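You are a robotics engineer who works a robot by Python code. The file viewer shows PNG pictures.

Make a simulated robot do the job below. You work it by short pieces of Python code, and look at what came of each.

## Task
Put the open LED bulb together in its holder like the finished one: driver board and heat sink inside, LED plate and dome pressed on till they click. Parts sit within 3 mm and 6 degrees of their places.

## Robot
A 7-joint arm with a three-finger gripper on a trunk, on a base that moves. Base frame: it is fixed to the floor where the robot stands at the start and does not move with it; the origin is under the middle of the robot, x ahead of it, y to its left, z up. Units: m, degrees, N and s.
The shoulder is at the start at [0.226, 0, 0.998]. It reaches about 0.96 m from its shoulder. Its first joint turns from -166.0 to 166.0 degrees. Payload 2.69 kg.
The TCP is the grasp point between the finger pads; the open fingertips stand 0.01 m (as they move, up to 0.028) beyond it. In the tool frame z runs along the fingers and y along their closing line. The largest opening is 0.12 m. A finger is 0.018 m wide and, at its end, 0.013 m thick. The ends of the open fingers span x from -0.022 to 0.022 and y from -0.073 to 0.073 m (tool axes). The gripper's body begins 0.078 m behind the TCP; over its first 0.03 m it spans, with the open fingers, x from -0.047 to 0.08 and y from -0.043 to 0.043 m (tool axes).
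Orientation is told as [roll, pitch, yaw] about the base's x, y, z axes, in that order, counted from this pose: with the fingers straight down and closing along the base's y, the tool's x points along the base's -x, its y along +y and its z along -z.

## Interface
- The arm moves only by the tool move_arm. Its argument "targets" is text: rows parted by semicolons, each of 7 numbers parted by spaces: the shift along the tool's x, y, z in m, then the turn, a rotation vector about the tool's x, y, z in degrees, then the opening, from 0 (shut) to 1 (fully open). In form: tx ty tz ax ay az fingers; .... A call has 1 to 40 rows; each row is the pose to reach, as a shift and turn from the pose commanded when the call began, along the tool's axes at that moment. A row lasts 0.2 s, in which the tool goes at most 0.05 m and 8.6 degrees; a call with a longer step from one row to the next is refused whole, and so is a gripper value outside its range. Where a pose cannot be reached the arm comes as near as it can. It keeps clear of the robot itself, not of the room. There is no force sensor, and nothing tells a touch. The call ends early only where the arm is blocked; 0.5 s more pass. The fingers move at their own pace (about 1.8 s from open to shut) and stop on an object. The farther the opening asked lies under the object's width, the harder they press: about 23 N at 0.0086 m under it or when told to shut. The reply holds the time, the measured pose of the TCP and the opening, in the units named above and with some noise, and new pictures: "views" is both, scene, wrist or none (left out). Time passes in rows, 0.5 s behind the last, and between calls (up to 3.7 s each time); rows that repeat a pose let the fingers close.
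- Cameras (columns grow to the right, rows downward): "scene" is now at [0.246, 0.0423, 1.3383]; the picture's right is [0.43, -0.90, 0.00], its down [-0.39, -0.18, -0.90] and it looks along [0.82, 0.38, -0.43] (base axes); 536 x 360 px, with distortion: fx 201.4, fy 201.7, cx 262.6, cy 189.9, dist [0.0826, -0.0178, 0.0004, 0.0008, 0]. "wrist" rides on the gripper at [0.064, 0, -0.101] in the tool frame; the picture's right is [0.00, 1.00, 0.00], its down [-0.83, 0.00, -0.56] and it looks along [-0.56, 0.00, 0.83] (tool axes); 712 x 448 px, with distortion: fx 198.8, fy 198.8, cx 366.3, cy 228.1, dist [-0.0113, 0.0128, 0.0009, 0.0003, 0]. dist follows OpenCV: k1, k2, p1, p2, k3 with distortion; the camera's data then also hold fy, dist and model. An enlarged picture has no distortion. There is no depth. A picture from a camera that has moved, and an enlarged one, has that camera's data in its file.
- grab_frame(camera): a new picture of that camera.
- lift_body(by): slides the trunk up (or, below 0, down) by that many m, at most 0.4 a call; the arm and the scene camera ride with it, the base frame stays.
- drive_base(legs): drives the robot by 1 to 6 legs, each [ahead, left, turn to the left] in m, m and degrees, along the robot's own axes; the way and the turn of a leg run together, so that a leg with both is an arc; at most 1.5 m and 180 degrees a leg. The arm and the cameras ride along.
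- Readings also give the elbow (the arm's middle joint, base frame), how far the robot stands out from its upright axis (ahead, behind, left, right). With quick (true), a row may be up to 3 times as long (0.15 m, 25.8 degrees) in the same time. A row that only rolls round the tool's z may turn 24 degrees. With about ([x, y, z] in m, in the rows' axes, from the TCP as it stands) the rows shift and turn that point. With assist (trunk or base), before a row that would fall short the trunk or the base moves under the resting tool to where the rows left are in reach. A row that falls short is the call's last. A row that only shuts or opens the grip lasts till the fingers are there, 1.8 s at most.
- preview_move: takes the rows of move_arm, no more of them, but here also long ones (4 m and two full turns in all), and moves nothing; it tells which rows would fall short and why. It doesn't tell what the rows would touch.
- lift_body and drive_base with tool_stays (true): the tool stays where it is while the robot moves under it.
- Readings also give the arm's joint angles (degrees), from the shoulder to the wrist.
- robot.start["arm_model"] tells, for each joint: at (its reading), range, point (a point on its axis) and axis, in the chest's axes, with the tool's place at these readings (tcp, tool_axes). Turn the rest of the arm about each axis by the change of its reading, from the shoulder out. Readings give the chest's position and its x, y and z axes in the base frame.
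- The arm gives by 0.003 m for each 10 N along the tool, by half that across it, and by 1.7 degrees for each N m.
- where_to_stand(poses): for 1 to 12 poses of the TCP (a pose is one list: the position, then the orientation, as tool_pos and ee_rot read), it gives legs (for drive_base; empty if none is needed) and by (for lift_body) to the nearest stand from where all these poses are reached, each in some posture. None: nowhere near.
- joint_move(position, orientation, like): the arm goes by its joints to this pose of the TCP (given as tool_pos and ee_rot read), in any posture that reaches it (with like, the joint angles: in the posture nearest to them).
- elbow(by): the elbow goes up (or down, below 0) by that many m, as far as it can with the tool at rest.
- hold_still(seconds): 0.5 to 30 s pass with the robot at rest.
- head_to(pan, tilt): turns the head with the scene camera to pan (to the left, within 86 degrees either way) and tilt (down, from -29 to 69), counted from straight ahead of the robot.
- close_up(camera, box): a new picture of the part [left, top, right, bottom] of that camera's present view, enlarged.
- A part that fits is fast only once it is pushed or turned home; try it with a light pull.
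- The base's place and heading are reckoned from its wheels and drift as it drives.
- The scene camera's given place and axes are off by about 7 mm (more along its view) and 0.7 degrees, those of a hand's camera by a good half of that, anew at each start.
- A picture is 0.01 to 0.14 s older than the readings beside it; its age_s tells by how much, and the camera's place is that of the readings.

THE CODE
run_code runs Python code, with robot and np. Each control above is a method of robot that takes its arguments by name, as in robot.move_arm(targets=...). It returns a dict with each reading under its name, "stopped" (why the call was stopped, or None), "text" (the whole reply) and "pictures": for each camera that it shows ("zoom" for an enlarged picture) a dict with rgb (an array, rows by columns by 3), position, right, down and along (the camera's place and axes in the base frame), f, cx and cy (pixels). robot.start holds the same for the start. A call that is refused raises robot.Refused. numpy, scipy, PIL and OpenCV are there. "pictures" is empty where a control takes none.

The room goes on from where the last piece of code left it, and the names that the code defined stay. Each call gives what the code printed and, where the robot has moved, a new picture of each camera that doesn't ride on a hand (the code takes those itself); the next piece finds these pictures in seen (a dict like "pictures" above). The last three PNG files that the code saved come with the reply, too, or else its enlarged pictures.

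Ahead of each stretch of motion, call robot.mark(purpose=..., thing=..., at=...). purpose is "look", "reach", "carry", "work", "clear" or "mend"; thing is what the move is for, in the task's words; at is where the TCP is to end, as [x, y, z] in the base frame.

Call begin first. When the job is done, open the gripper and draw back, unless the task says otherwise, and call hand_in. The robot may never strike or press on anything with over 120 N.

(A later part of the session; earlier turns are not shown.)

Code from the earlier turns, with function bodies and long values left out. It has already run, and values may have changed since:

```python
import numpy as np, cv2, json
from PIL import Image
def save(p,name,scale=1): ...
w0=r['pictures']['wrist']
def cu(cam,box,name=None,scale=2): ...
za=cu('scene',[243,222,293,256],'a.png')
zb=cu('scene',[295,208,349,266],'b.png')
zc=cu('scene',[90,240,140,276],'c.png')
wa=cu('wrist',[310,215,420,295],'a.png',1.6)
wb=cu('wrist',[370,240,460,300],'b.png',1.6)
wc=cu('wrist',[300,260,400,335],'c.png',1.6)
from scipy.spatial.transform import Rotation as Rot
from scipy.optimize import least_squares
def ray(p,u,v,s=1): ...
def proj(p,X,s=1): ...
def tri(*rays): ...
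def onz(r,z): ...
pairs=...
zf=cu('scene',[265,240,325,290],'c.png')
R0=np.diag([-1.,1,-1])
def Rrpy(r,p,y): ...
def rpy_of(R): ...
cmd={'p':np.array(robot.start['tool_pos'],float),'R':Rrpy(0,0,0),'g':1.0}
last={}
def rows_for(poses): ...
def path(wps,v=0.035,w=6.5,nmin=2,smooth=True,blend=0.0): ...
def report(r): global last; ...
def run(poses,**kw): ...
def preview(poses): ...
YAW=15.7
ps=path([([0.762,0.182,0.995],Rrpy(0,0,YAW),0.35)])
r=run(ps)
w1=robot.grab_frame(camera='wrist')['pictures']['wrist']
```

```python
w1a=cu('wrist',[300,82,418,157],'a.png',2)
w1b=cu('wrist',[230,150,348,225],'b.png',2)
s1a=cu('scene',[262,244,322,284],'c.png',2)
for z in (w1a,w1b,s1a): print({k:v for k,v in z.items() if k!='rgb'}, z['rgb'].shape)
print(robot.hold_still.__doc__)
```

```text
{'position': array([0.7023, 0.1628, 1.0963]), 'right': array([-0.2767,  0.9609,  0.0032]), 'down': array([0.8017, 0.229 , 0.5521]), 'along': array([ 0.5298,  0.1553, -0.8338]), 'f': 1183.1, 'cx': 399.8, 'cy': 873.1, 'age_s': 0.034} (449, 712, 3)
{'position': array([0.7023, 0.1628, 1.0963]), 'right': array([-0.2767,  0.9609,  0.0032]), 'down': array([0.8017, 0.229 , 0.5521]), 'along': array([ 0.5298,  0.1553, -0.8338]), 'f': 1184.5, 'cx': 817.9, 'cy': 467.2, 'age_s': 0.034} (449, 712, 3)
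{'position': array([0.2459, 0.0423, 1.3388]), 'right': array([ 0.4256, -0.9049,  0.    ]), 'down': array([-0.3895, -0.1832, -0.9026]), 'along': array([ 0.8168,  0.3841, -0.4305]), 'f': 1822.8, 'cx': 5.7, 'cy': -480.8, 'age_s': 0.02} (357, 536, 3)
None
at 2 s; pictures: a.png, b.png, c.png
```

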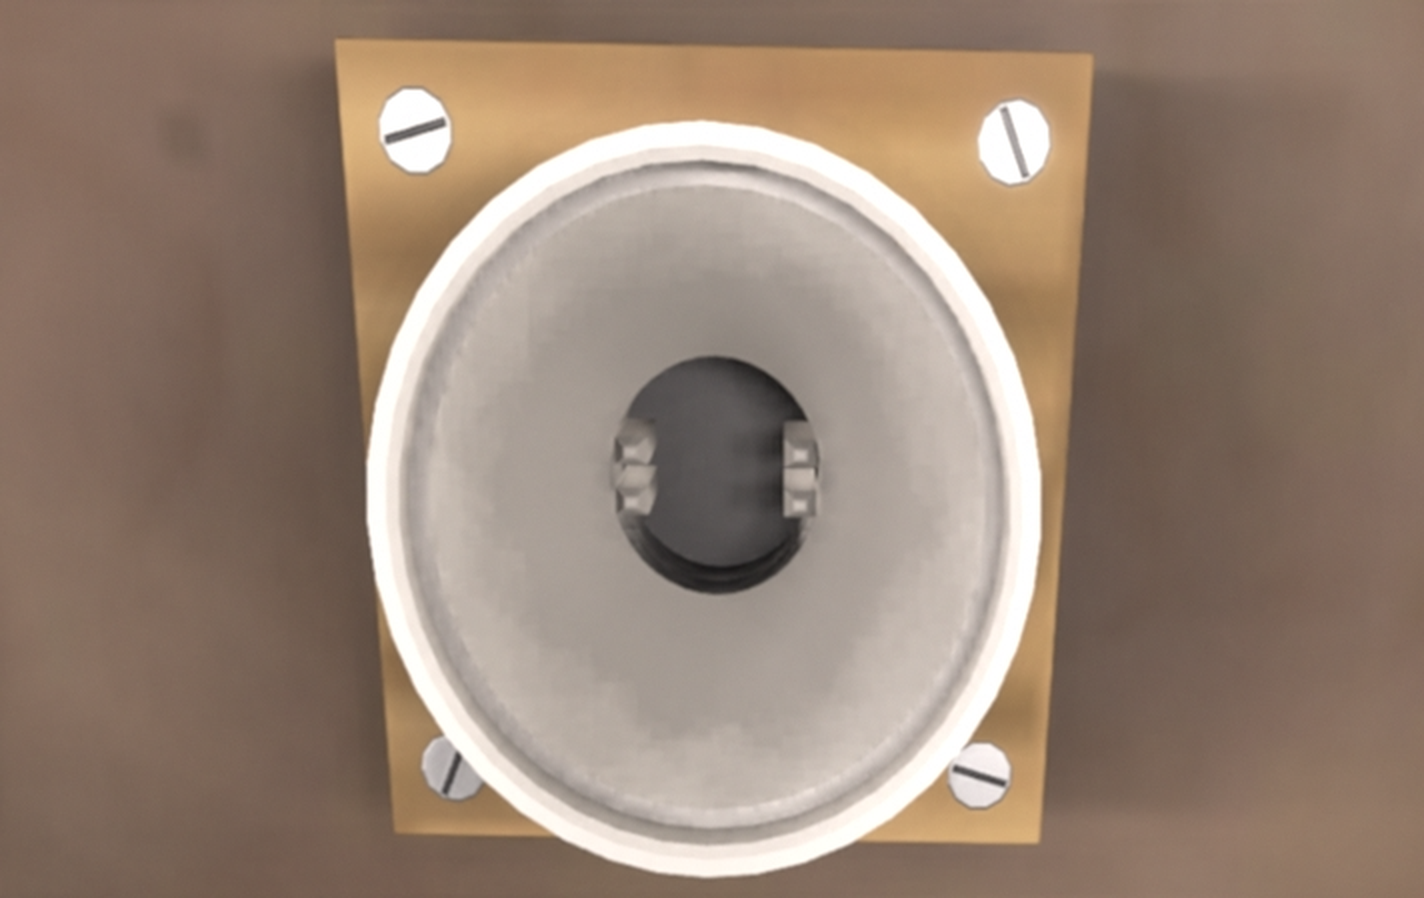

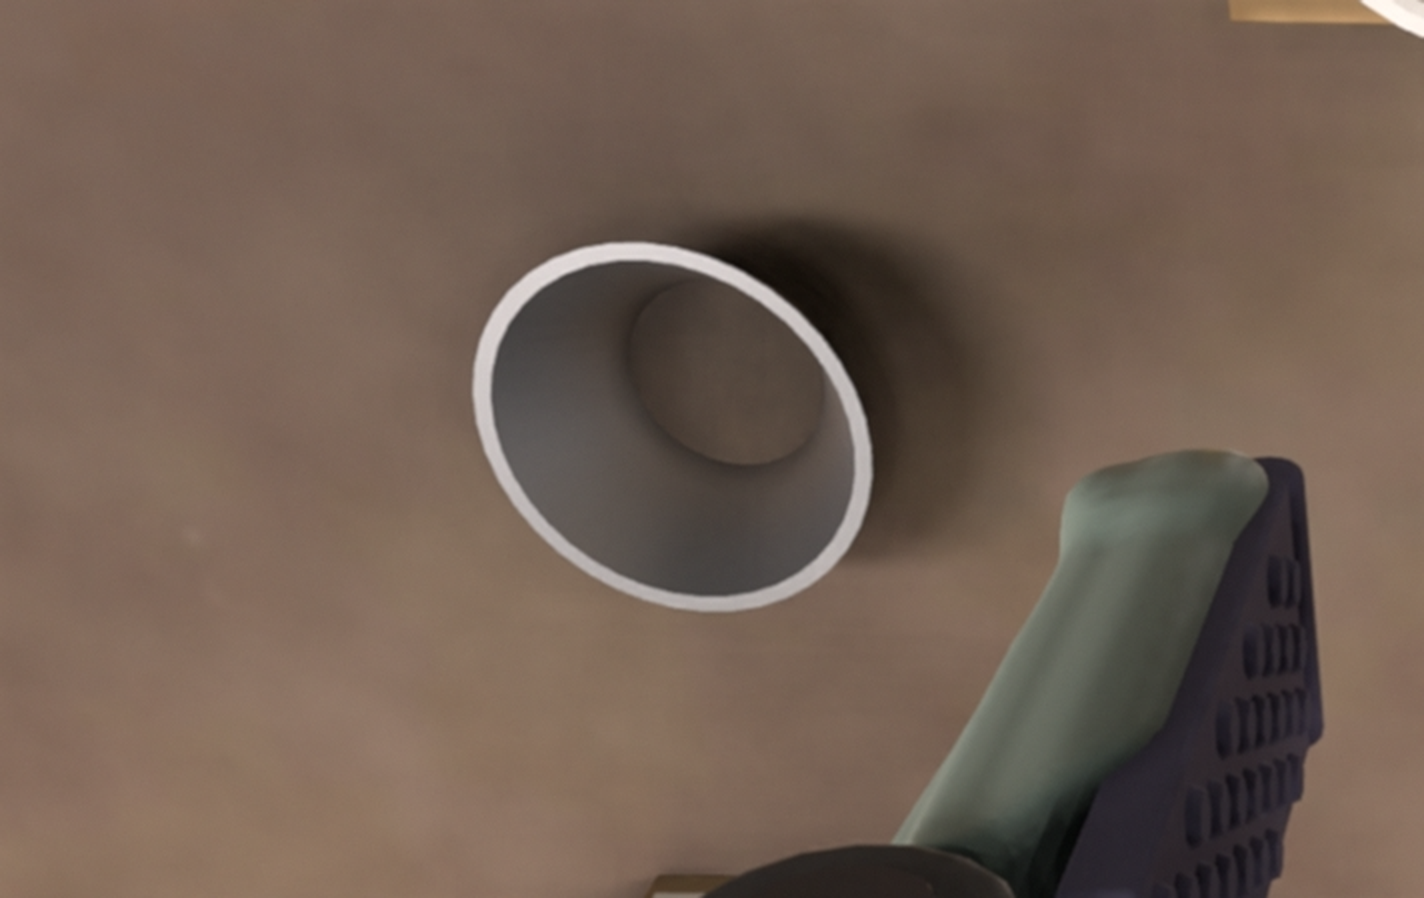

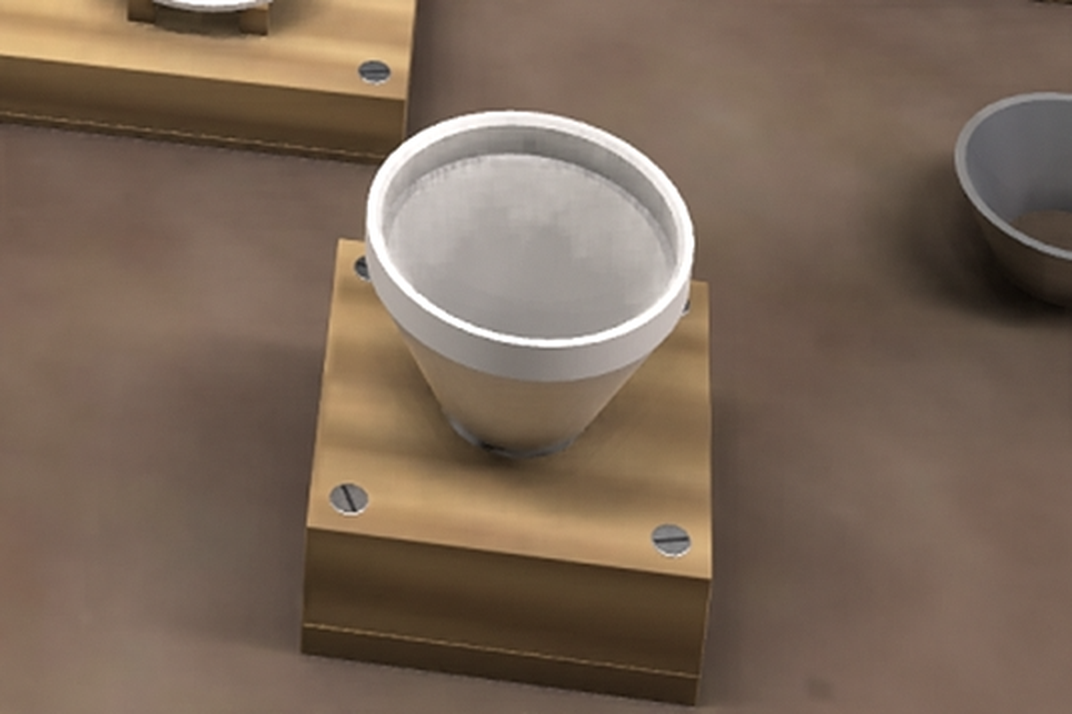

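```python
w1c=cu('wrist',[365,165,483,240],'a.png',2)
w1d=cu('wrist',[305,160,423,235],'b.png',2)
s1b=cu('scene',[262,190,330,235],'c.png',2)
T1=(np.array(last['tool_pos']),Rrpy(*last['ee_rot']))
T0=(np.array(robot.start['tool_pos']),Rrpy(*robot.start['ee_rot']))
def camR(p): return np.stack([p['right'],p['down'],p['along']],1)
for T,p in ((T0,w0),(T1,w1)):
    print(T[1].T@(p['position']-T[0])); print(T[1].T@camR(p))
```

```text
[ 0.0641 -0.0004 -0.1021]
[[ 0.007  -0.8314 -0.5556]
 [ 1.      0.0051  0.0048]
 [-0.0011 -0.5556  0.8314]]
[ 0.0629 -0.0012 -0.0994]
[[ 0.0029 -0.8299 -0.5579]
 [ 0.9999  0.0016  0.0028]
 [-0.0014 -0.5579  0.8299]]
at 2 s; pictures: a.png, b.png, c.png
```

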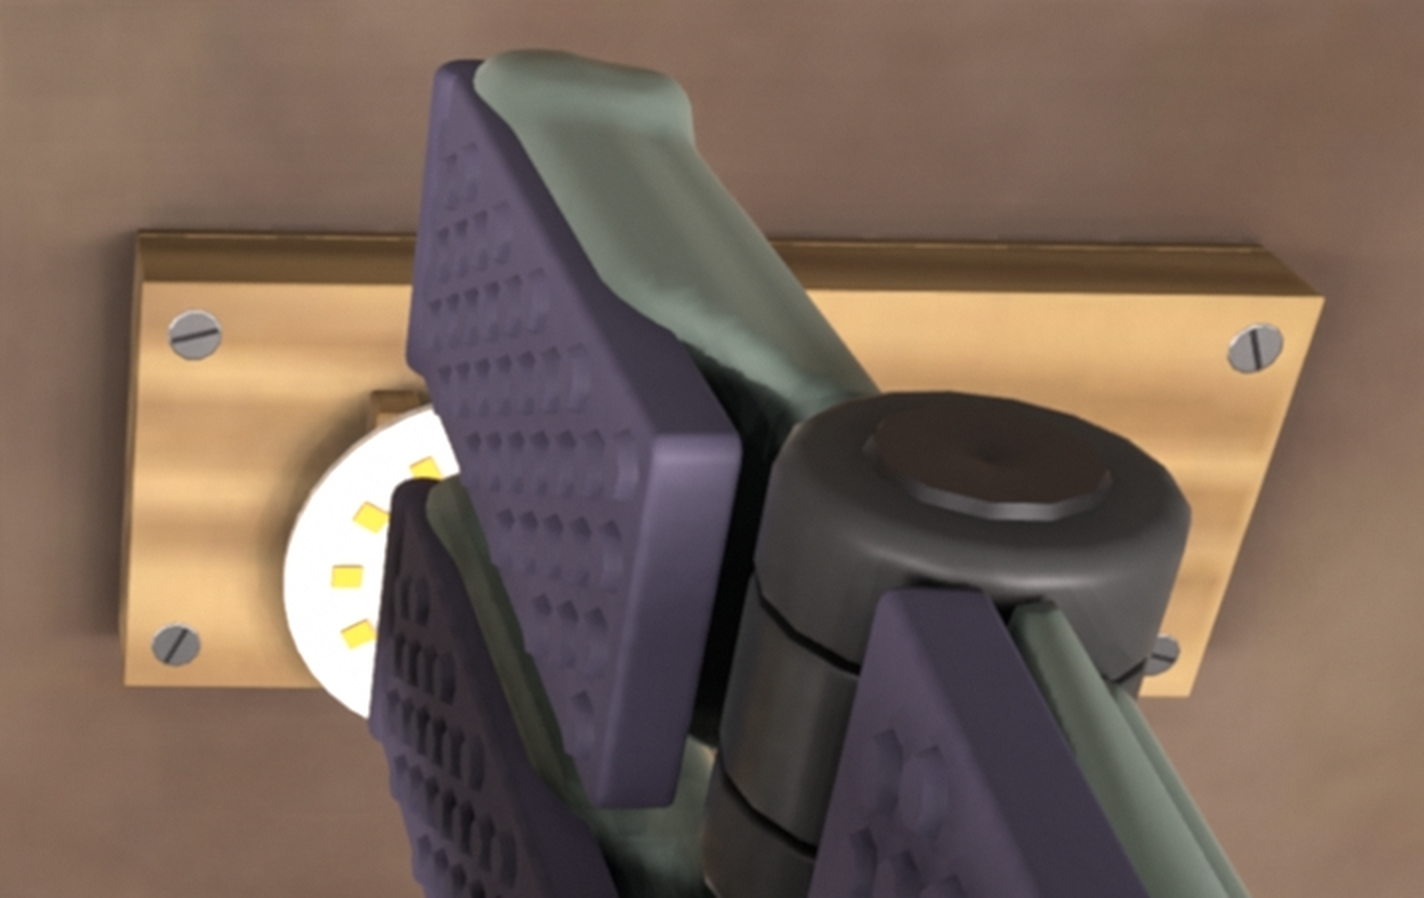

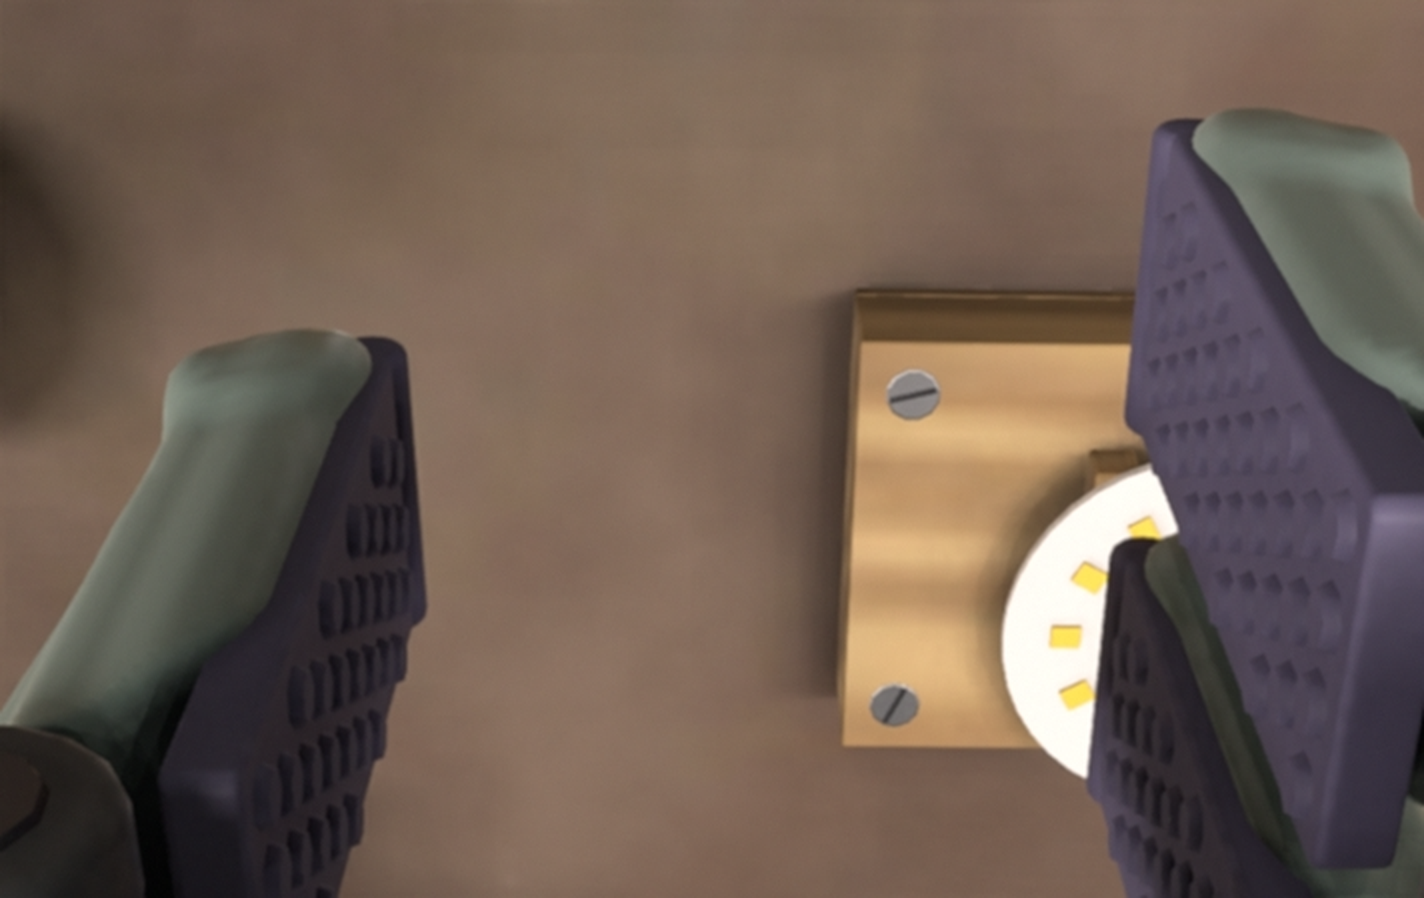

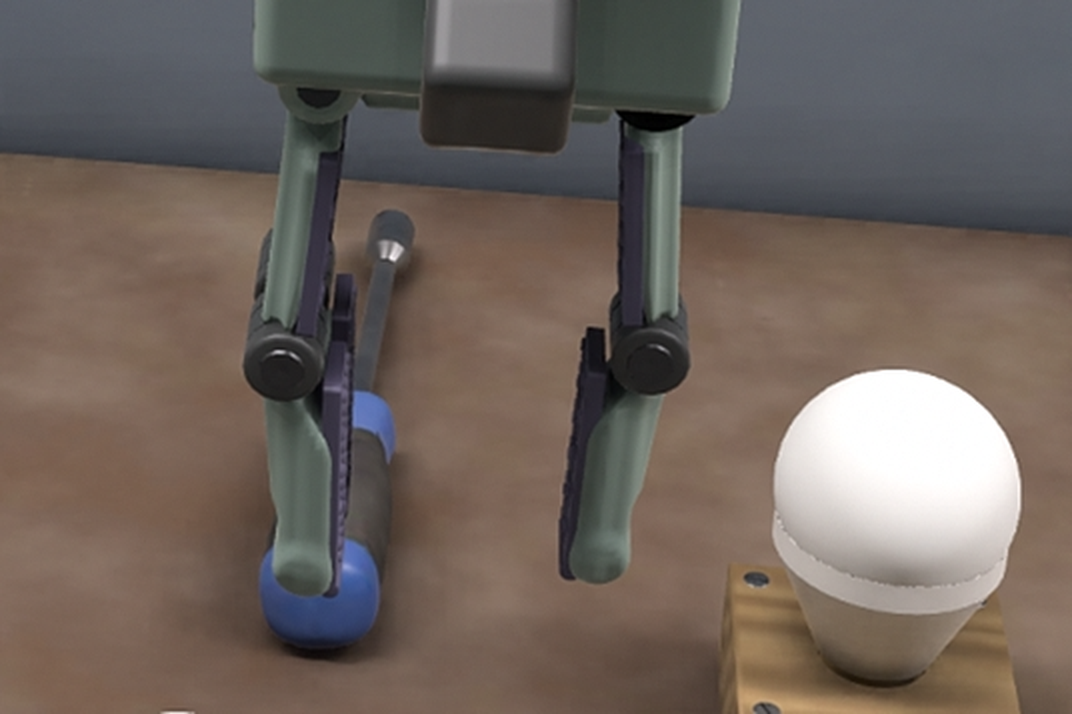

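```python
OBS=[] # (stop, pic, name, u, v, s, sigma_px)
def add(stop,pic,s,d,sig=1.5):
    for k,(u,v) in d.items(): OBS.append((stop,pic,k,u,v,s,sig))
add('w1',w1a,2,dict(hNR=(415,130),hNL=(1014,141),hFL=(979,776),cNR=(335,39),cNL=(1093,55),cFL=(1039,843),cFR=(395,833)))
add('w1',w1a,2,dict(spot1=(180,133)),6); add('w1',w1b,2,dict(spot2=(193,538)),5)
add('w1',w1c,2,dict(sNR=(195,335),sFR=(176,645),sNL=(1255,348),rNL=(1324,296),rNR=(142,282),rFR=(125,685),rFL=(1190,696)))
add('w0',wa,1.6,dict(hNR=(396,221),hNL=(615,173),hFL=(668,342),cNR=(362,205),cNL=(636,145),cFL=(700,355)))
add('w0',wa,1.6,dict(spot1=(304,171)),3); add('w0',wc,1.6,dict(spot2=(180,209)),3)
add('w0',wb,1.6,dict(sNR=(192,348),sFR=(235,488),sNL=(833,225),sFL=(847,377),rNL=(864,195),rNR=(156,329),rFR=(212,512),rFL=(880,391)))
add('s1',s1a,2,dict(hNR=(671,540),hNL=(349,498),cNR=(712,578),cNL=(308,527),cFL=(339,239),cFR=(708,282),sNR=(374,72)))
add('s1',s1a,2,dict(spot1=(820,687)),4); add('s0',zb,2,dict(spot2=(790,587)),3)
add('s0',za,2,dict(sNR=(849,533),sFR=(867,365),sNL=(99,449),sFL=(154,290),rNL=(56,473),rNR=(886,566),rFR=(906,345),rFL=(127,267)))
add('s0',zf,2,dict(hNR=(601,491),hNL=(340,457),cNR=(634,522),cNL=(306,481),cFL=(332,247),cFR=(631,282),sNR=(361,111)))
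LEVEL=[['hNR','hNL','hFL'],['cNR','cNL','cFL','cFR'],['sNR','sFR','sNL','sFL'],['rNL','rNR','rFR','rFL'],['spot1','spot2']]
CAL={}; PTS={}
def corr(pic,stop,cal=None):
    cal=cal or CAL
    m=cal.get('W' if stop[0]=='w' else 'S',np.zeros(6)); e=cal.get(stop,np.zeros(6))
    Rc=camR(pic); U,_,Vt=np.linalg.svd(Rc); Rc=U@Vt
    pos=np.array(pic['position'])+Rc@(m[:3]+e[:3])
    Rn=Rc@Rot.from_rotvec(m[3:]+e[3:]).as_matrix()
    q=dict(pic); q['position']=pos; q['right'],q['down'],q['along']=Rn[:,0],Rn[:,1],Rn[:,2]
    return q
def BA(verbose=True):
    stops=sorted({o[0] for o in OBS}); names=sorted({o[2] for o in OBS})
    keys=['W','S']+stops
    x0=[CAL.get(k,np.zeros(6)) for k in keys]
    for n in names:
        if n not in PTS: PTS[n]=tri(*[ray(corr(o[1],o[0]),o[3],o[4],o[5]) for o in OBS if o[2]==n])[0]
    x0=np.r_[np.concatenate(x0),np.concatenate([PTS[n] for n in names])]
    groups={}
    for o in OBS: groups.setdefault((o[0],id(o[1]),o[5]),[]).append(o)
    def un(x):
        return {k:x[6*i:6*i+6] for i,k in enumerate(keys)},{n:x[6*len(keys)+3*i:6*len(keys)+3*i+3] for i,n in enumerate(names)}
    def res(x):
        cal,P=un(x); r=[]
        for (st,_,s),os in groups.items():
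            uv=proj(corr(os[0][1],st,cal),np.array([P[o[2]] for o in os]),s)
            r.append(((uv-np.array([o[3:5] for o in os]))/np.array([[o[6]] for o in os])).ravel())
        r.append(cal['W']/np.r_[[.003]*3,[np.radians(.4)]*3]); r.append(cal['S']/np.r_[[.006]*3,[np.radians(.7)]*3])
        for st in stops: r.append(cal[st]/(np.r_[[.0006]*3,[np.radians(.2)]*3] if st[0]=='w' else np.r_[[.0004]*3,[np.radians(.03)]*3]))
        for L in LEVEL:
            zz=np.array([P[n][2] for n in L if n in P]); r.append((zz-zz.mean())/0.0001)
        return np.concatenate(r)
    s=least_squares(res,x0,x_scale=1e-3,loss='soft_l1',f_scale=2)
    cal,P=un(s.x); CAL.update(cal); PTS.update(P)
    if verbose:
        print('cost',s.cost,'n',len(s.fun),'max',np.abs(s.fun).max())
        for k in keys: print(k,(cal[k][:3]*1000).round(2),np.degrees(cal[k][3:]).round(2))
        for n in names: print(n,P[n])
    return s
s=BA()
```

```text
cost 7.600815916107754 n 165 max 1.5933343265345836
W [-0.42  0.44  0.76] [-0.2   0.07  0.09]
S [-0.81 -1.68  0.02] [-0.34  0.61  0.33]
s0 [0.04 0.01 0.01] [-0. -0. -0.]
s1 [-0.05 -0.02 -0.01] [0. 0. 0.]
w0 [-0.14 -0.02  0.01] [-0.02 -0.07  0.09]
w1 [0.12 0.04 0.02] [-0.03  0.09 -0.07]
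cFL [0.7542 0.2061 0.8277]
cFR [0.7725 0.1388 0.8278]
cNL [0.687  0.1878 0.8277]
cNR [0.7053 0.1205 0.8278]
hFL [0.7494 0.1976 0.8284]
hNL [0.6953 0.1829 0.8284]
hNR [0.71   0.1289 0.8284]
rFL [0.8282 0.3714 0.8149]
rFR [0.8677 0.2269 0.8149]
rNL [0.7707 0.3554 0.8149]
rNR [0.81   0.2111 0.8149]
sFL [0.8237 0.3631 0.8151]
sFR [0.8594 0.2317 0.8151]
sNL [0.7792 0.3509 0.8151]
sNR [0.8149 0.2196 0.8151]
spot1 [0.7179 0.1014 0.7966]
spot2 [0.886  0.0129 0.7965]
at 2 s; pictures: none, as the robot has not moved
```

```python
from scipy.ndimage import map_coordinates, gaussian_filter
YAW=15.2
ex=np.array([np.cos(np.radians(YAW)),np.sin(np.radians(YAW)),0]); ey=np.array([-ex[1],ex[0],0]); ez=np.array([0,0,1.])
def circ(c,r,n=90,a0=0,a1=360):
    a=np.radians(np.linspace(a0,a1,n,endpoint=(a1-a0)<360)); return np.array(c)+r*np.stack([np.cos(a),np.sin(a),0*a],1)
def edgepts(q,c,r,w=0.001,pol=0,n=120,a0=0,a1=360,thr=2):
    g=gaussian_filter(q['rgb'].astype(float).mean(2),0.7); out=[]
    A=proj(q,circ(c,r-w,n,a0,a1));B=proj(q,circ(c,r+w,n,a0,a1))
    for a,b in zip(A,B):
        L=np.linalg.norm(b-a); t=np.linspace(0,1,61); P=a+t[:,None]*(b-a)
        if P.min()<1 or P[:,0].max()>g.shape[1]-2 or P[:,1].max()>g.shape[0]-2: continue
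        v=map_coordinates(g,[P[:,1],P[:,0]],order=3,prefilter=False); d=np.gradient(v)*60/L
        d=np.abs(d) if pol==0 else d*pol
        i=np.argmax(d)
        if 1<i<59 and d[i]>thr: out.append(P[i])
    return np.array(out)
def fitcirc(qs,c,r,w=0.001,pol=0,fixz=False,fixr=False,it=3,arcs=None,verbose=True):
    c=np.array(c,float)
    for k in range(it):
        E=[edgepts(q,c,r,w if k==0 else min(w,0.0007),pol,a0=(arcs[i][0] if arcs else 0),a1=(arcs[i][1] if arcs else 360)) for i,q in enumerate(qs)]
        rays=[[ray(q,*e) for e in Ei] for q,Ei in zip(qs,E)]
        O=np.array([a[0] for R_ in rays for a in R_]);D=np.array([a[1] for R_ in rays for a in R_])
        z0,r0=c[2],r
        def res(x):
            z=z0 if fixz else x[2]; rr=r0 if fixr else x[3]
            P=O+D*((z-O[:,2])/D[:,2])[:,None]; return (np.hypot(P[:,0]-x[0],P[:,1]-x[1])-rr)*1000
        s=least_squares(res,np.r_[c,r],loss='cauchy',f_scale=0.15,x_scale=1e-3)
        c=np.r_[s.x[:2],z0 if fixz else s.x[2]]; r=r0 if fixr else s.x[3]
    if verbose: print('c',c,'r mm',round(r*1000,2),'n',[len(e) for e in E],'med res',np.median(np.abs(s.fun)).round(3))
    return c,r
def overlay(q,curves,name,s=2,cols=None,crop=None):
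    im=cv2.resize(q['rgb'],None,fx=s,fy=s,interpolation=cv2.INTER_CUBIC).copy()
    C=[(255,0,0),(0,200,0),(0,80,255),(255,0,255),(0,220,220),(255,140,0)]
    for i,cu_ in enumerate(curves):
        uv=proj(q,cu_,s); col=(cols[i] if cols else C[i%6])
        if len(uv)==1: cv2.drawMarker(im,tuple(np.round(uv[0]).astype(int).tolist()),col,cv2.MARKER_CROSS,12,1)
        elif len(uv)>30:
            for p in uv: cv2.circle(im,tuple(np.round(p*16).astype(int).tolist()),20,col,-1,cv2.LINE_AA,4)
        else: cv2.polylines(im,[np.round(uv*16).astype(np.int32)],False,col,1,cv2.LINE_AA,4)
    if crop: im=im[crop[1]:crop[3],crop[0]:crop[2]]
    Image.fromarray(im).save(name)
Q=dict(w1a=corr(w1a,'w1'),w1b=corr(w1b,'w1'),w1c=corr(w1c,'w1'),w1d=corr(w1d,'w1'),wa=corr(wa,'w0'),wb=corr(wb,'w0'),wc=corr(wc,'w0'),za=corr(za,'s0'),zb=corr(zb,'s0'),zc=corr(zc,'s0'),s1a=corr(s1a,'s1'),s1b=corr(s1b,'s1'))
c,_=tri(ray(Q['w1a'],704,490,2),ray(Q['wa'],533,392,1.6),ray(Q['s1a'],530,228,2));print(c)
print(np.linalg.norm(onz(ray(Q['w1a'],367,490,2),c[2])-onz(ray(Q['w1a'],1041,510,2),c[2])))
cB,rB=fitcirc([Q['w1a'],Q['wa'],Q['s1a']],c,0.029,w=0.0015,pol=-1)
c,_=tri(ray(Q['w1b'],673,426,2),ray(Q['wa'],260,554,1.6),ray(Q['zb'],541,564,2));print(c)
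cS,rS=fitcirc([Q['w1b'],Q['wa'],Q['zb']],c,0.022,w=0.002,pol=-1)
fitcirc([Q['w1b'],Q['wa'],Q['zb']],cS,rS-0.002,w=0.0008,pol=1)
c,_=tri(ray(Q['wb'],398,436,1.6),ray(Q['za'],654,365,2));print(c)
cP,rP=fitcirc([Q['w1c'],Q['wb'],Q['za']],[0.829,0.256,0.828],0.0245,w=0.003,pol=-1,it=4)
overlay(Q['w1a'],[circ(cB,rB)],'a.png');overlay(Q['w1b'],[circ(cS,rS)],'b.png');overlay(Q['za'],[circ(cP,rP)],'c.png')
```

```text
[0.7269 0.1628 0.8717]
0.056771740647697425
c [0.7298 0.1633 0.87  ] r mm 28.72 n [119, 119, 120] med res 0.049
[0.8417 0.0806 0.817 ]
c [0.8429 0.0808 0.8167] r mm 24.04 n [120, 95, 116] med res 0.114
c [0.8429 0.0807 0.8168] r mm 21.9 n [120, 119, 119] med res 0.169
[0.836  0.2653 0.8211]
c [0.8298 0.2576 0.827 ] r mm 23.71 n [16, 14, 18] med res 0.298
at 2 s; pictures: a.png, b.png, c.png
```

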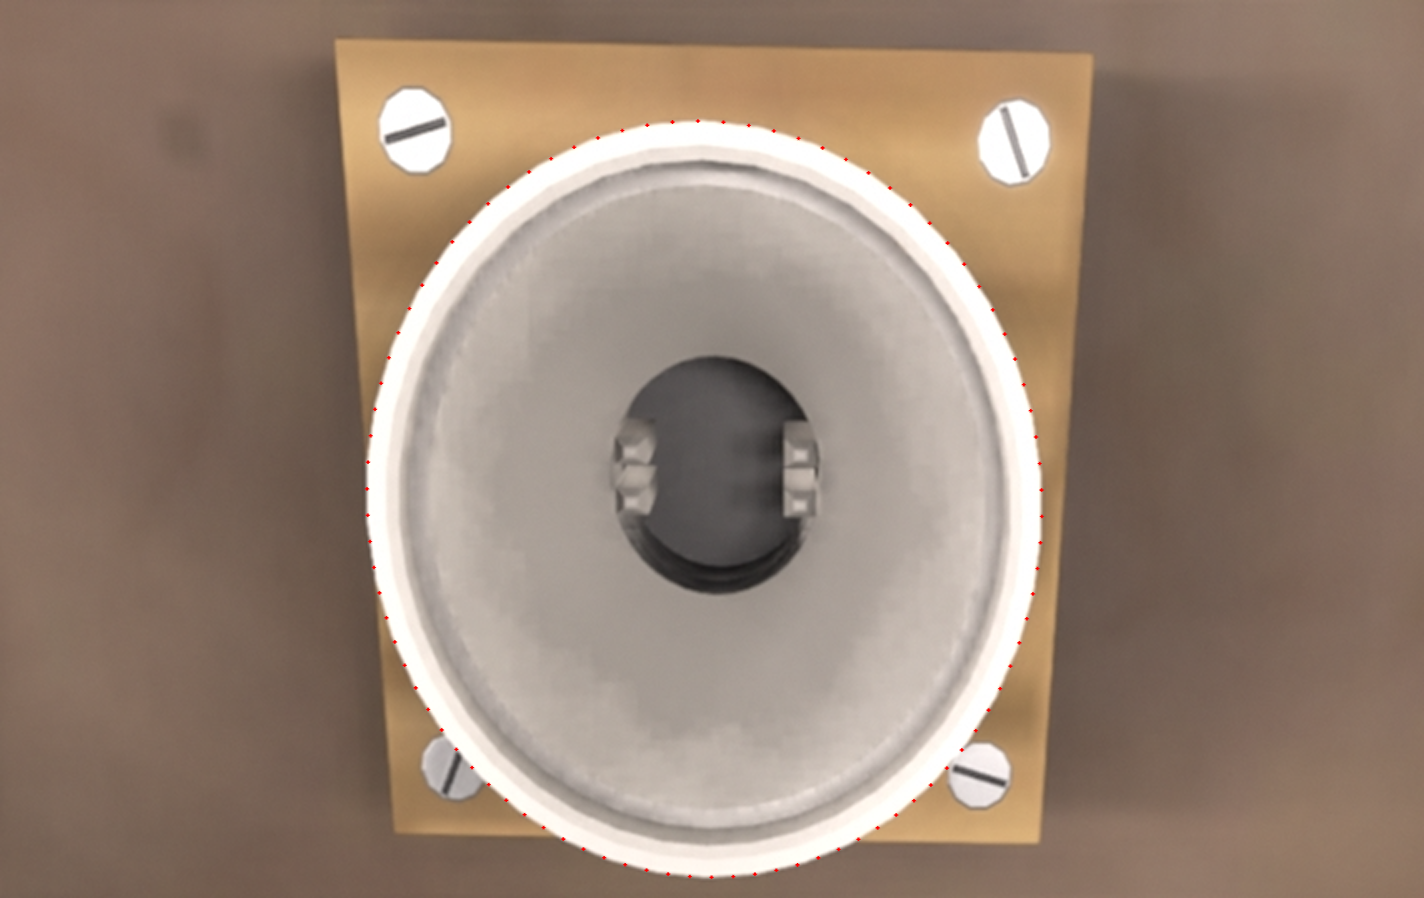

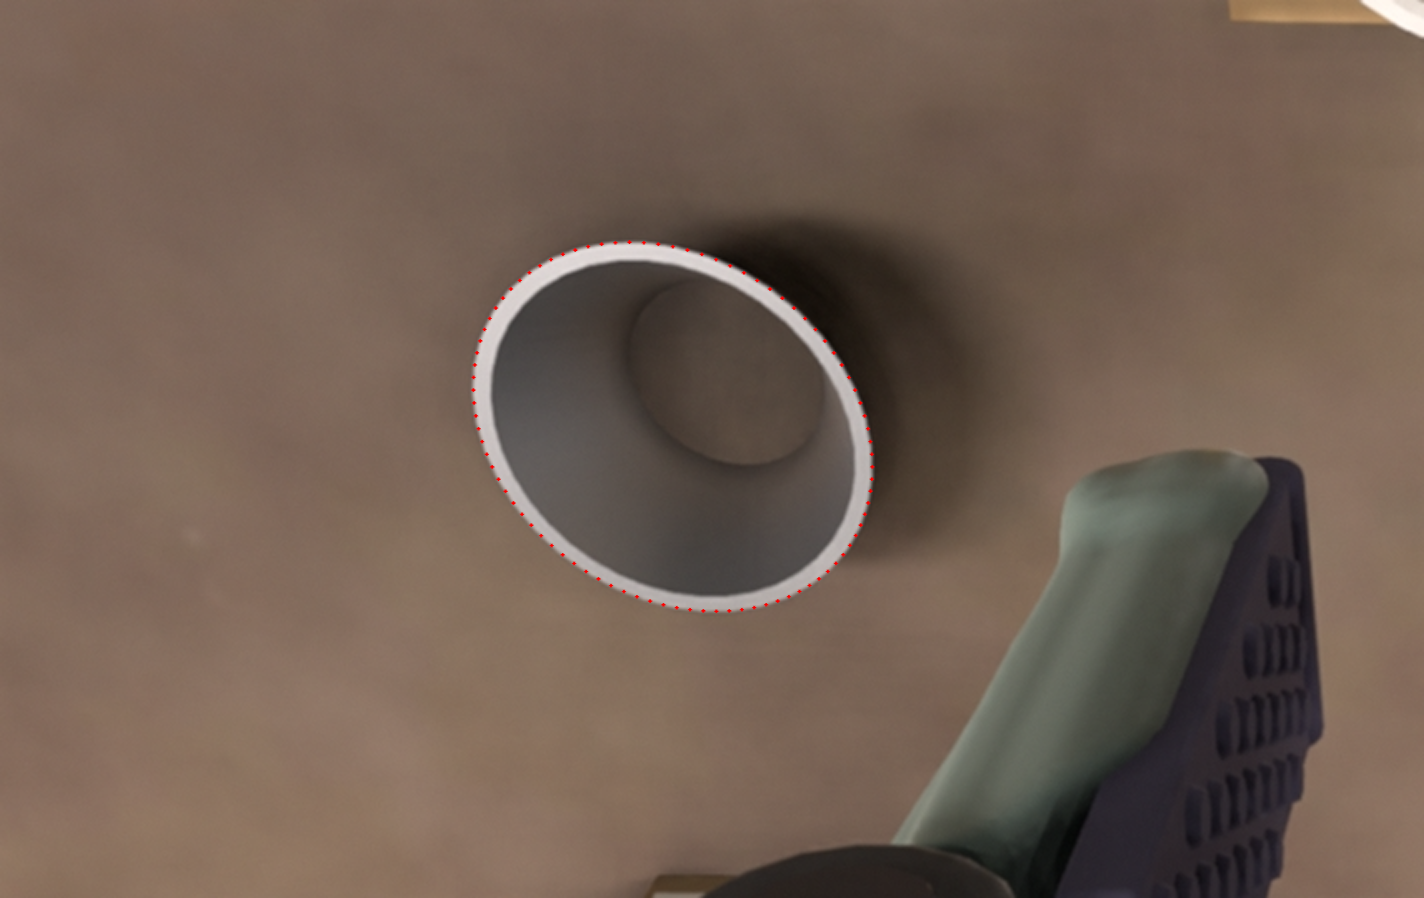

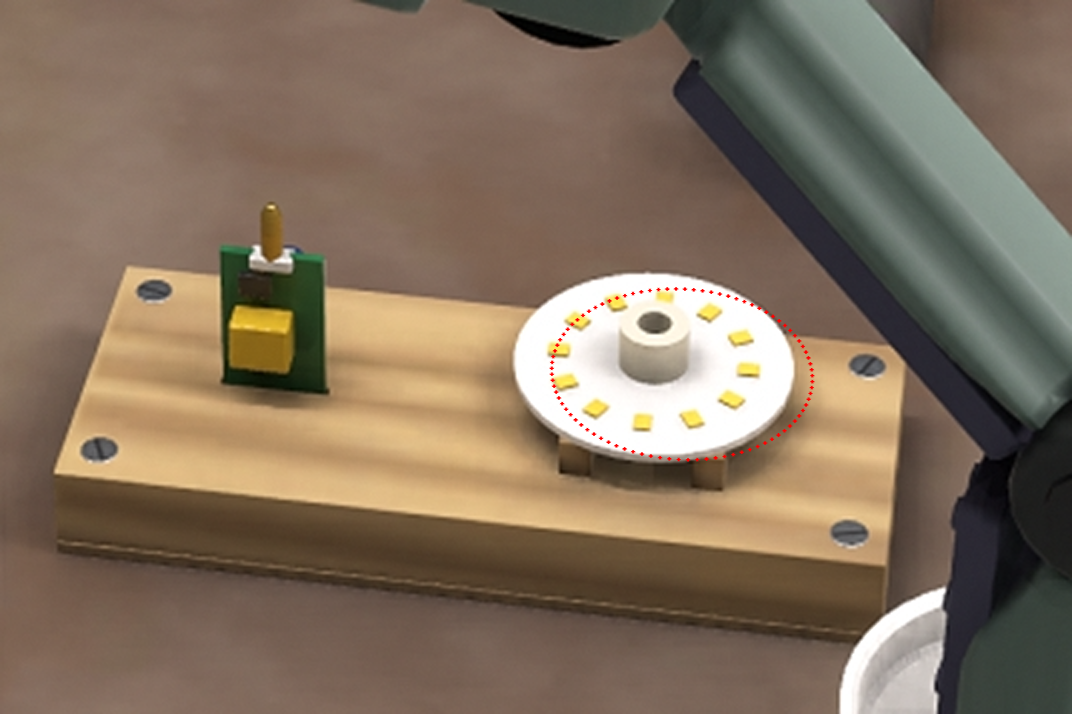

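```python
for z_ in (0.826,0.828,0.830,0.832): print(z_,onz(ray(Q['za'],654,365,2),z_),onz(ray(Q['wb'],398,436,1.6),z_))
c0=onz(ray(Q['wb'],398,434,1.6),0.829)
cP,rP=fitcirc([Q['w1c'],Q['wb'],Q['za']],c0,0.025,w=0.0025,pol=-1,it=4)
cRack=np.mean([PTS[k] for k in ('rNL','rNR','rFR','rFL')],0); print('rack',cRack)
def loc(X,o): d=np.array(X)-o; return np.array([d@ex*1000,d@ey*1000,X[2]*1000]).round(2)
print('plate',loc(cP,cRack))
def onplane(r,o,n):
    p,d=r; return p+d*((o-p)@n)/(d@n)
for k,(a,b) in pairs.items():
    if k[0] in 'bph':
        X,e=tri(ray(Q['za'],*a,2),ray(Q['wb'],*b,1.6))
        print(k,loc(X,cRack),round(e*1000,2),'on mid plane',loc(onplane(ray(Q['za'],*a,2),cRack,ex),cRack),loc(onplane(ray(Q['wb'],*b,1.6),cRack,ex),cRack))
# body inside, from above
for nm,uv,z_ in [('rim flat inner',(704,146),0.870),('chamfer inner',(704,160),0.869),('ledge',(704,186),0.861),('neck top',(716,356),0.829),('neck bot',(716,594),0.829),('neck L',(614,475),0.829),('neck R',(820,475),0.829),
  ('gL1',(634,450),0.83),('gL2',(632,503),0.83),('gR1',(800,455),0.83),('gR2',(800,503),0.83),('gRin a',(784,422),0.826),('gRin b',(784,516),0.826),('gLin a',(655,421),0.826),('gLin b',(652,514),0.826),('slotR a',(800,468),0.826),('slotR b',(800,490),0.826)]:
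    print(nm,loc(onz(ray(Q['w1a'],*uv,2),z_),cB))
Image.fromarray(cv2.resize(w1a['rgb'][165:310,280:440],None,fx=7,fy=7,interpolation=cv2.INTER_CUBIC)).save('a.png')
overlay(Q['za'],[circ(cP,rP)],'b.png')
overlay(Q['s1a'],[circ(cB,rB),circ(cB-[0,0,0.008],0.0255),circ(cB-[0,0,0.010],0.0245),circ(cB-[0,0,0.009],rB)],'c.png',3)
```

```text
0.826 [0.8305 0.2632 0.826 ] [0.8305 0.2641 0.826 ]
0.828 [0.8283 0.2624 0.828 ] [0.8283 0.2636 0.828 ]
0.83 [0.826  0.2615 0.83  ] [0.8261 0.263  0.83  ]
0.832 [0.8237 0.2607 0.832 ] [0.8239 0.2625 0.832 ]
c [0.8332 0.2644 0.8245] r mm 25.68 n [46, 117, 119] med res 0.071
rack [0.8191 0.2912 0.8149]
plate [  6.58 -29.56 824.53]
pin [  1.8   40.6  854.97] 0.08 on mid plane [ -0.    40.18 856.48] [ -0.    40.38 856.36]
hub [  5.47 -29.56 834.33] 0.03 on mid plane [  0.   -30.1  838.81] [  0.   -29.35 839.02]
bTL [  4.19  50.51 842.43] 0.16 on mid plane [ -0.    49.67 845.6 ] [ -0.    49.73 846.17]
bTR [  2.64  30.94 843.68] 0.18 on mid plane [ -0.    30.33 846.  ] [ -0.    30.72 845.7 ]
bBL [  4.86  51.03 810.06] 0.3 on mid plane [ -0.    50.16 813.9 ] [ -0.    50.02 814.89]
bBR [  3.99  31.06 811.01] 0.29 on mid plane [ -0.    30.09 814.71] [  0.    30.79 814.38]
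rim flat inner [-27.07   0.1  870.  ]
chamfer inner [-26.15   0.07 869.  ]
ledge [-24.37  -0.17 861.  ]
neck top [-10.37   0.02 829.  ]
neck bot [ 10.67  -0.06 829.  ]
neck L [  0.05 -10.2  829.  ]
neck R [ -0.27  10.36 829.  ]
gL1 [ -2.27  -8.1  830.  ]
gL2 [  2.4  -8.4 830. ]
gR1 [ -2.09   8.33 830.  ]
gR2 [  2.14   8.39 830.  ]
gRin a [ -4.61   6.71 826.  ]
gRin b [  3.77   6.81 826.  ]
gLin a [ -4.49  -6.16 826.  ]
gLin b [  3.79  -6.62 826.  ]
slotR a [ -0.58   8.37 826.  ]
slotR b [  1.39   8.4  826.  ]
at 2 s; pictures: a.png, b.png, c.png
```

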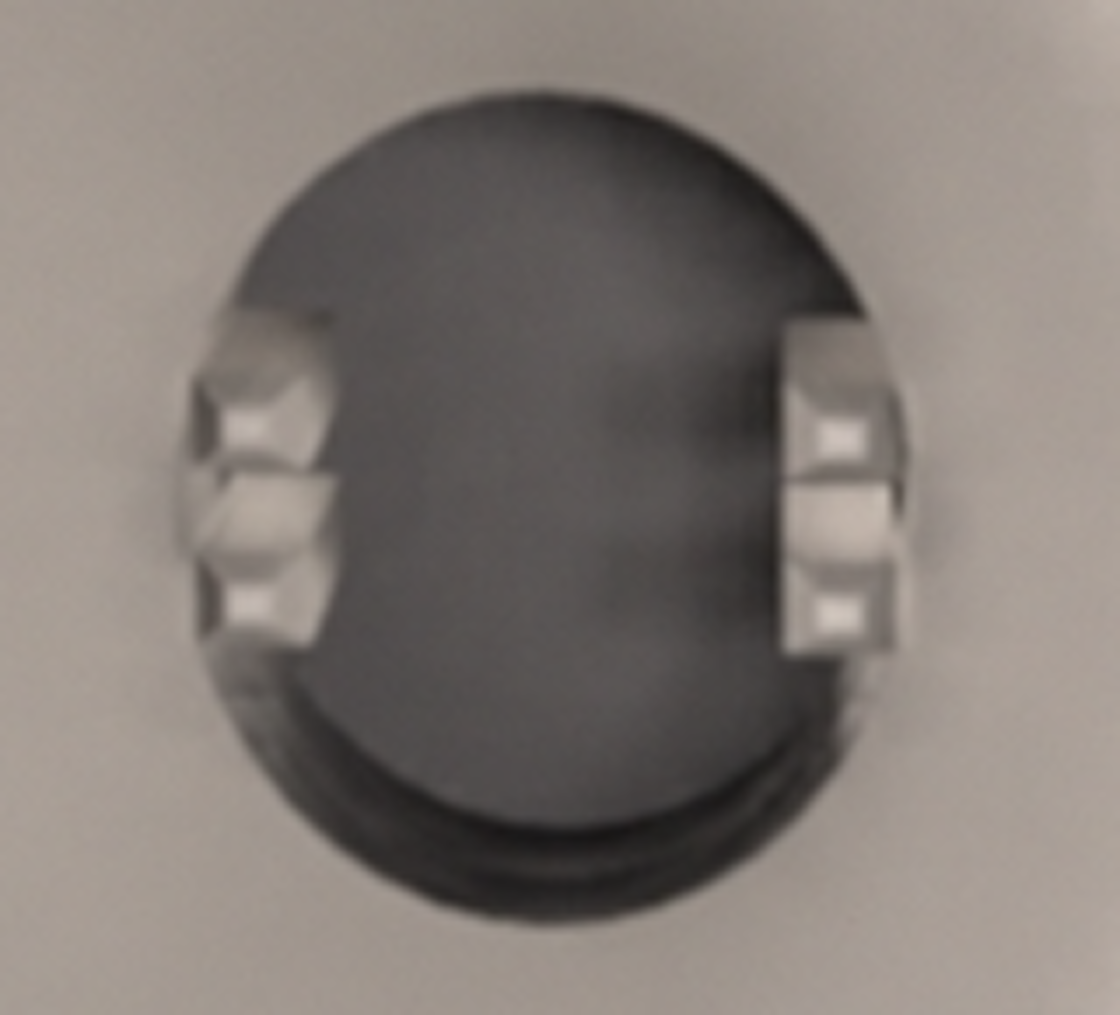

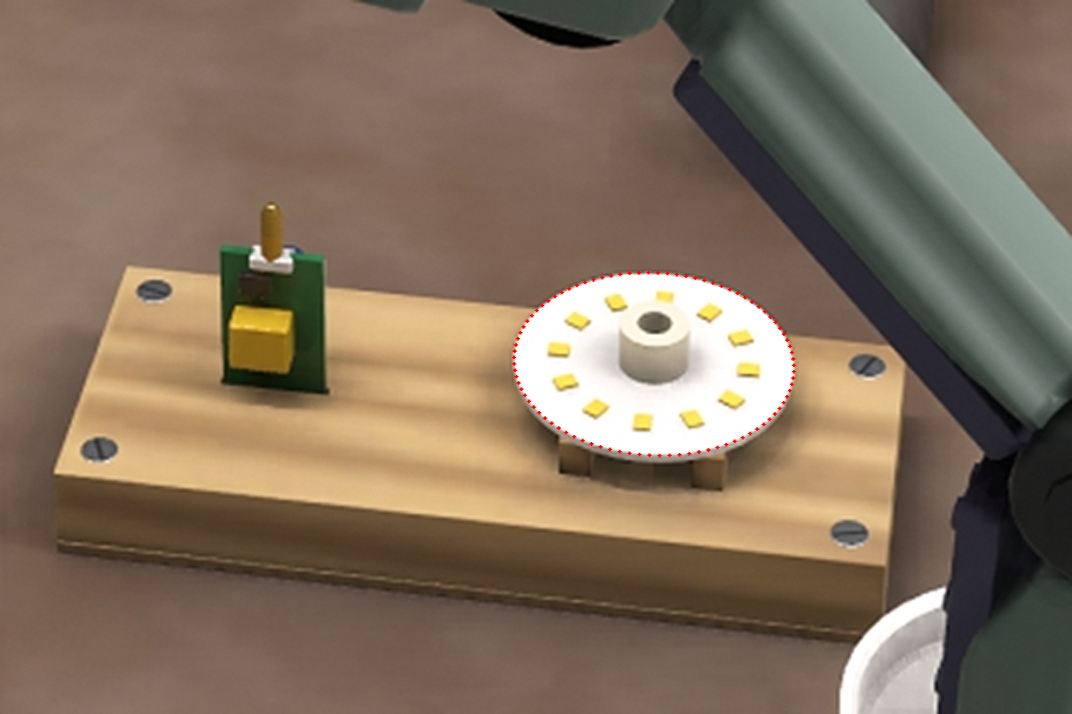

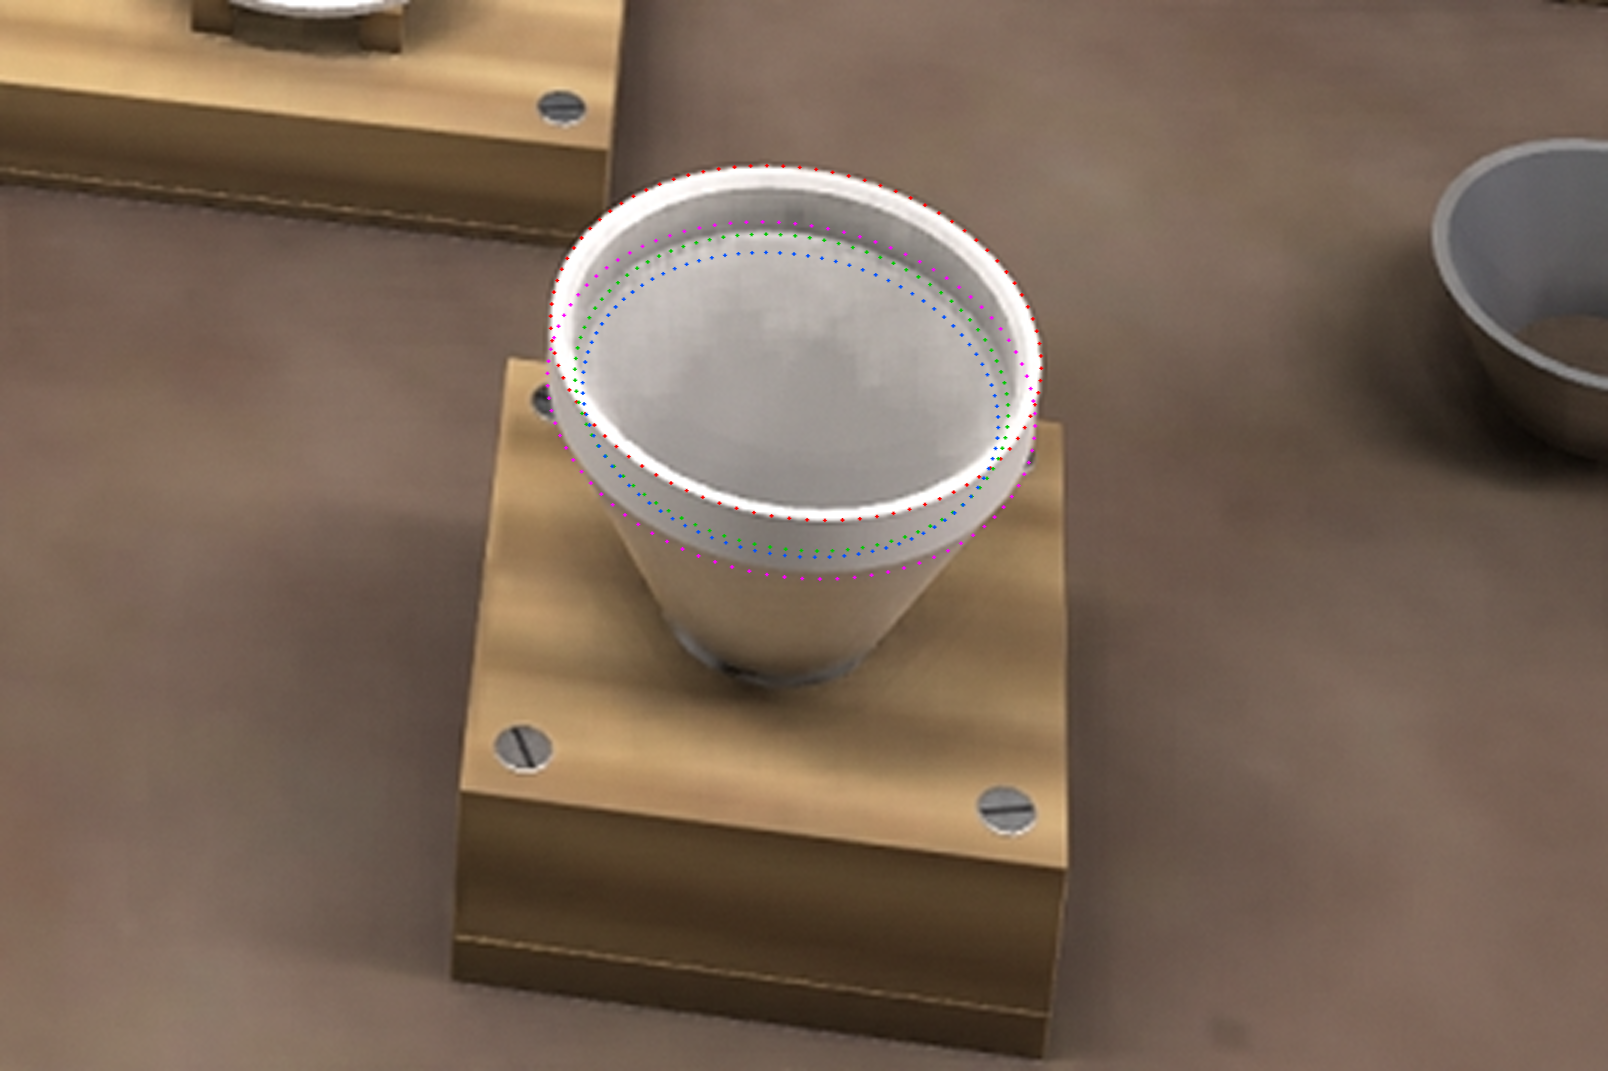

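```python
a_=np.radians(33.75)
Rm=np.array([[0,-np.cos(a_),-np.sin(a_)],[1,0,0],[0,-np.sin(a_),np.cos(a_)]]); tm=np.array([0.064,0,-0.101])
def toolpic(pic):
    q=dict(pic); q['position']=tm.copy(); q['right'],q['down'],q['along']=Rm[:,0],Rm[:,1],Rm[:,2]; return q
qt=toolpic(w1d)
for nm,uv,x in [('T tip +9',(404,340),.009),('T tip -9',(427,620),-.009),('T base +9',(240,772),.009),('A tip 22',(1156,122),.022),('A tip 4',(1125,424),.004),('A base 22',(1373,497),.022),('A base 4',(1313,868),.004),('B tip -4',(1112,541),-.004),('B tip -22',(1087,798),-.022)]:
    r_=ray(qt,*uv,2)
    print(nm,'on x',(onplane(r_,np.array([x,0,0]),np.array([1.,0,0]))*1000).round(1),'on y',(onplane(r_,np.array([0,-.0209 if nm[0]=='T' else .0209,0]),np.array([0,1.,0]))*1000).round(1),'on z',(onplane(r_,np.array([0,0,.028]),np.array([0,0,1.]))*1000).round(1))
def toolpose(q):
    R=camR(q)@Rm.T; return q['position']-R@tm,R
p_,R_=toolpose(Q['w1d']); print(p_,rpy_of(R_))
def pads(gap,zt=0.028,L=0.038):
    out=[]
    for x0,x1,s in ((-.009,.009,-1),(.004,.022,1),(-.022,-.004,1)):
        y=s*gap/2; out.append(np.array([[x0,y,zt],[x1,y,zt],[x1,y,zt-L],[x0,y,zt-L],[x0,y,zt]]))
    return out
overlay(qt,pads(0.0418),'a.png')
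s1c=cu('scene',[270,204,320,237]); Q['s1c']=corr(s1c,'s1')
overlay(Q['s1c'],[c@R_.T+p_ for c in pads(0.0418)],'b.png',3)
s1d=cu('scene',[236,226,276,252]); Q['s1d']=corr(s1d,'s1'); save(s1d,'c.png',3)
```

```text
T tip +9 on x [  9.  -20.   32.3] on y [  6.6 -20.9  38.1] on z [ 10.8 -19.4  28. ]
T tip -9 on x [ -9.  -19.8  30.5] on y [-13.1 -20.9  37.9] on z [ -7.6 -19.4  28. ]
T base +9 on x [  9.  -21.5 -15.3] on y [ 10.4 -20.9 -17.5] on z [-18.8 -32.3  28. ]
A tip 22 on x [22.  23.5 32.5] on y [26.7 20.9 17.6] on z [23.4 22.7 28. ]
A tip 4 on x [ 4.  23.2 31.4] on y [10.  20.9 18.1] on z [ 5.5 22.6 28. ]
A base 22 on x [ 22.   25.2 -15.3] on y [ 29.2  20.9 -29.9] on z [ 0.8 37.9 28. ]
A base 4 on x [  4.   25.2 -15.3] on y [ 14.3  20.9 -30. ] on z [-26.4  38.   28. ]
B tip -4 on x [-4.  23.2 31.6] on y [ 2.7 20.9 18.6] on z [-2.1 22.5 28. ]
B tip -22 on x [-22.   22.9  29.8] on y [-14.6  20.9  18.6] on z [-20.8  22.5  28. ]
[0.7645 0.1811 0.9949] [ 0.3285  0.015  16.1267]
at 2 s; pictures: a.png, b.png, c.png
```

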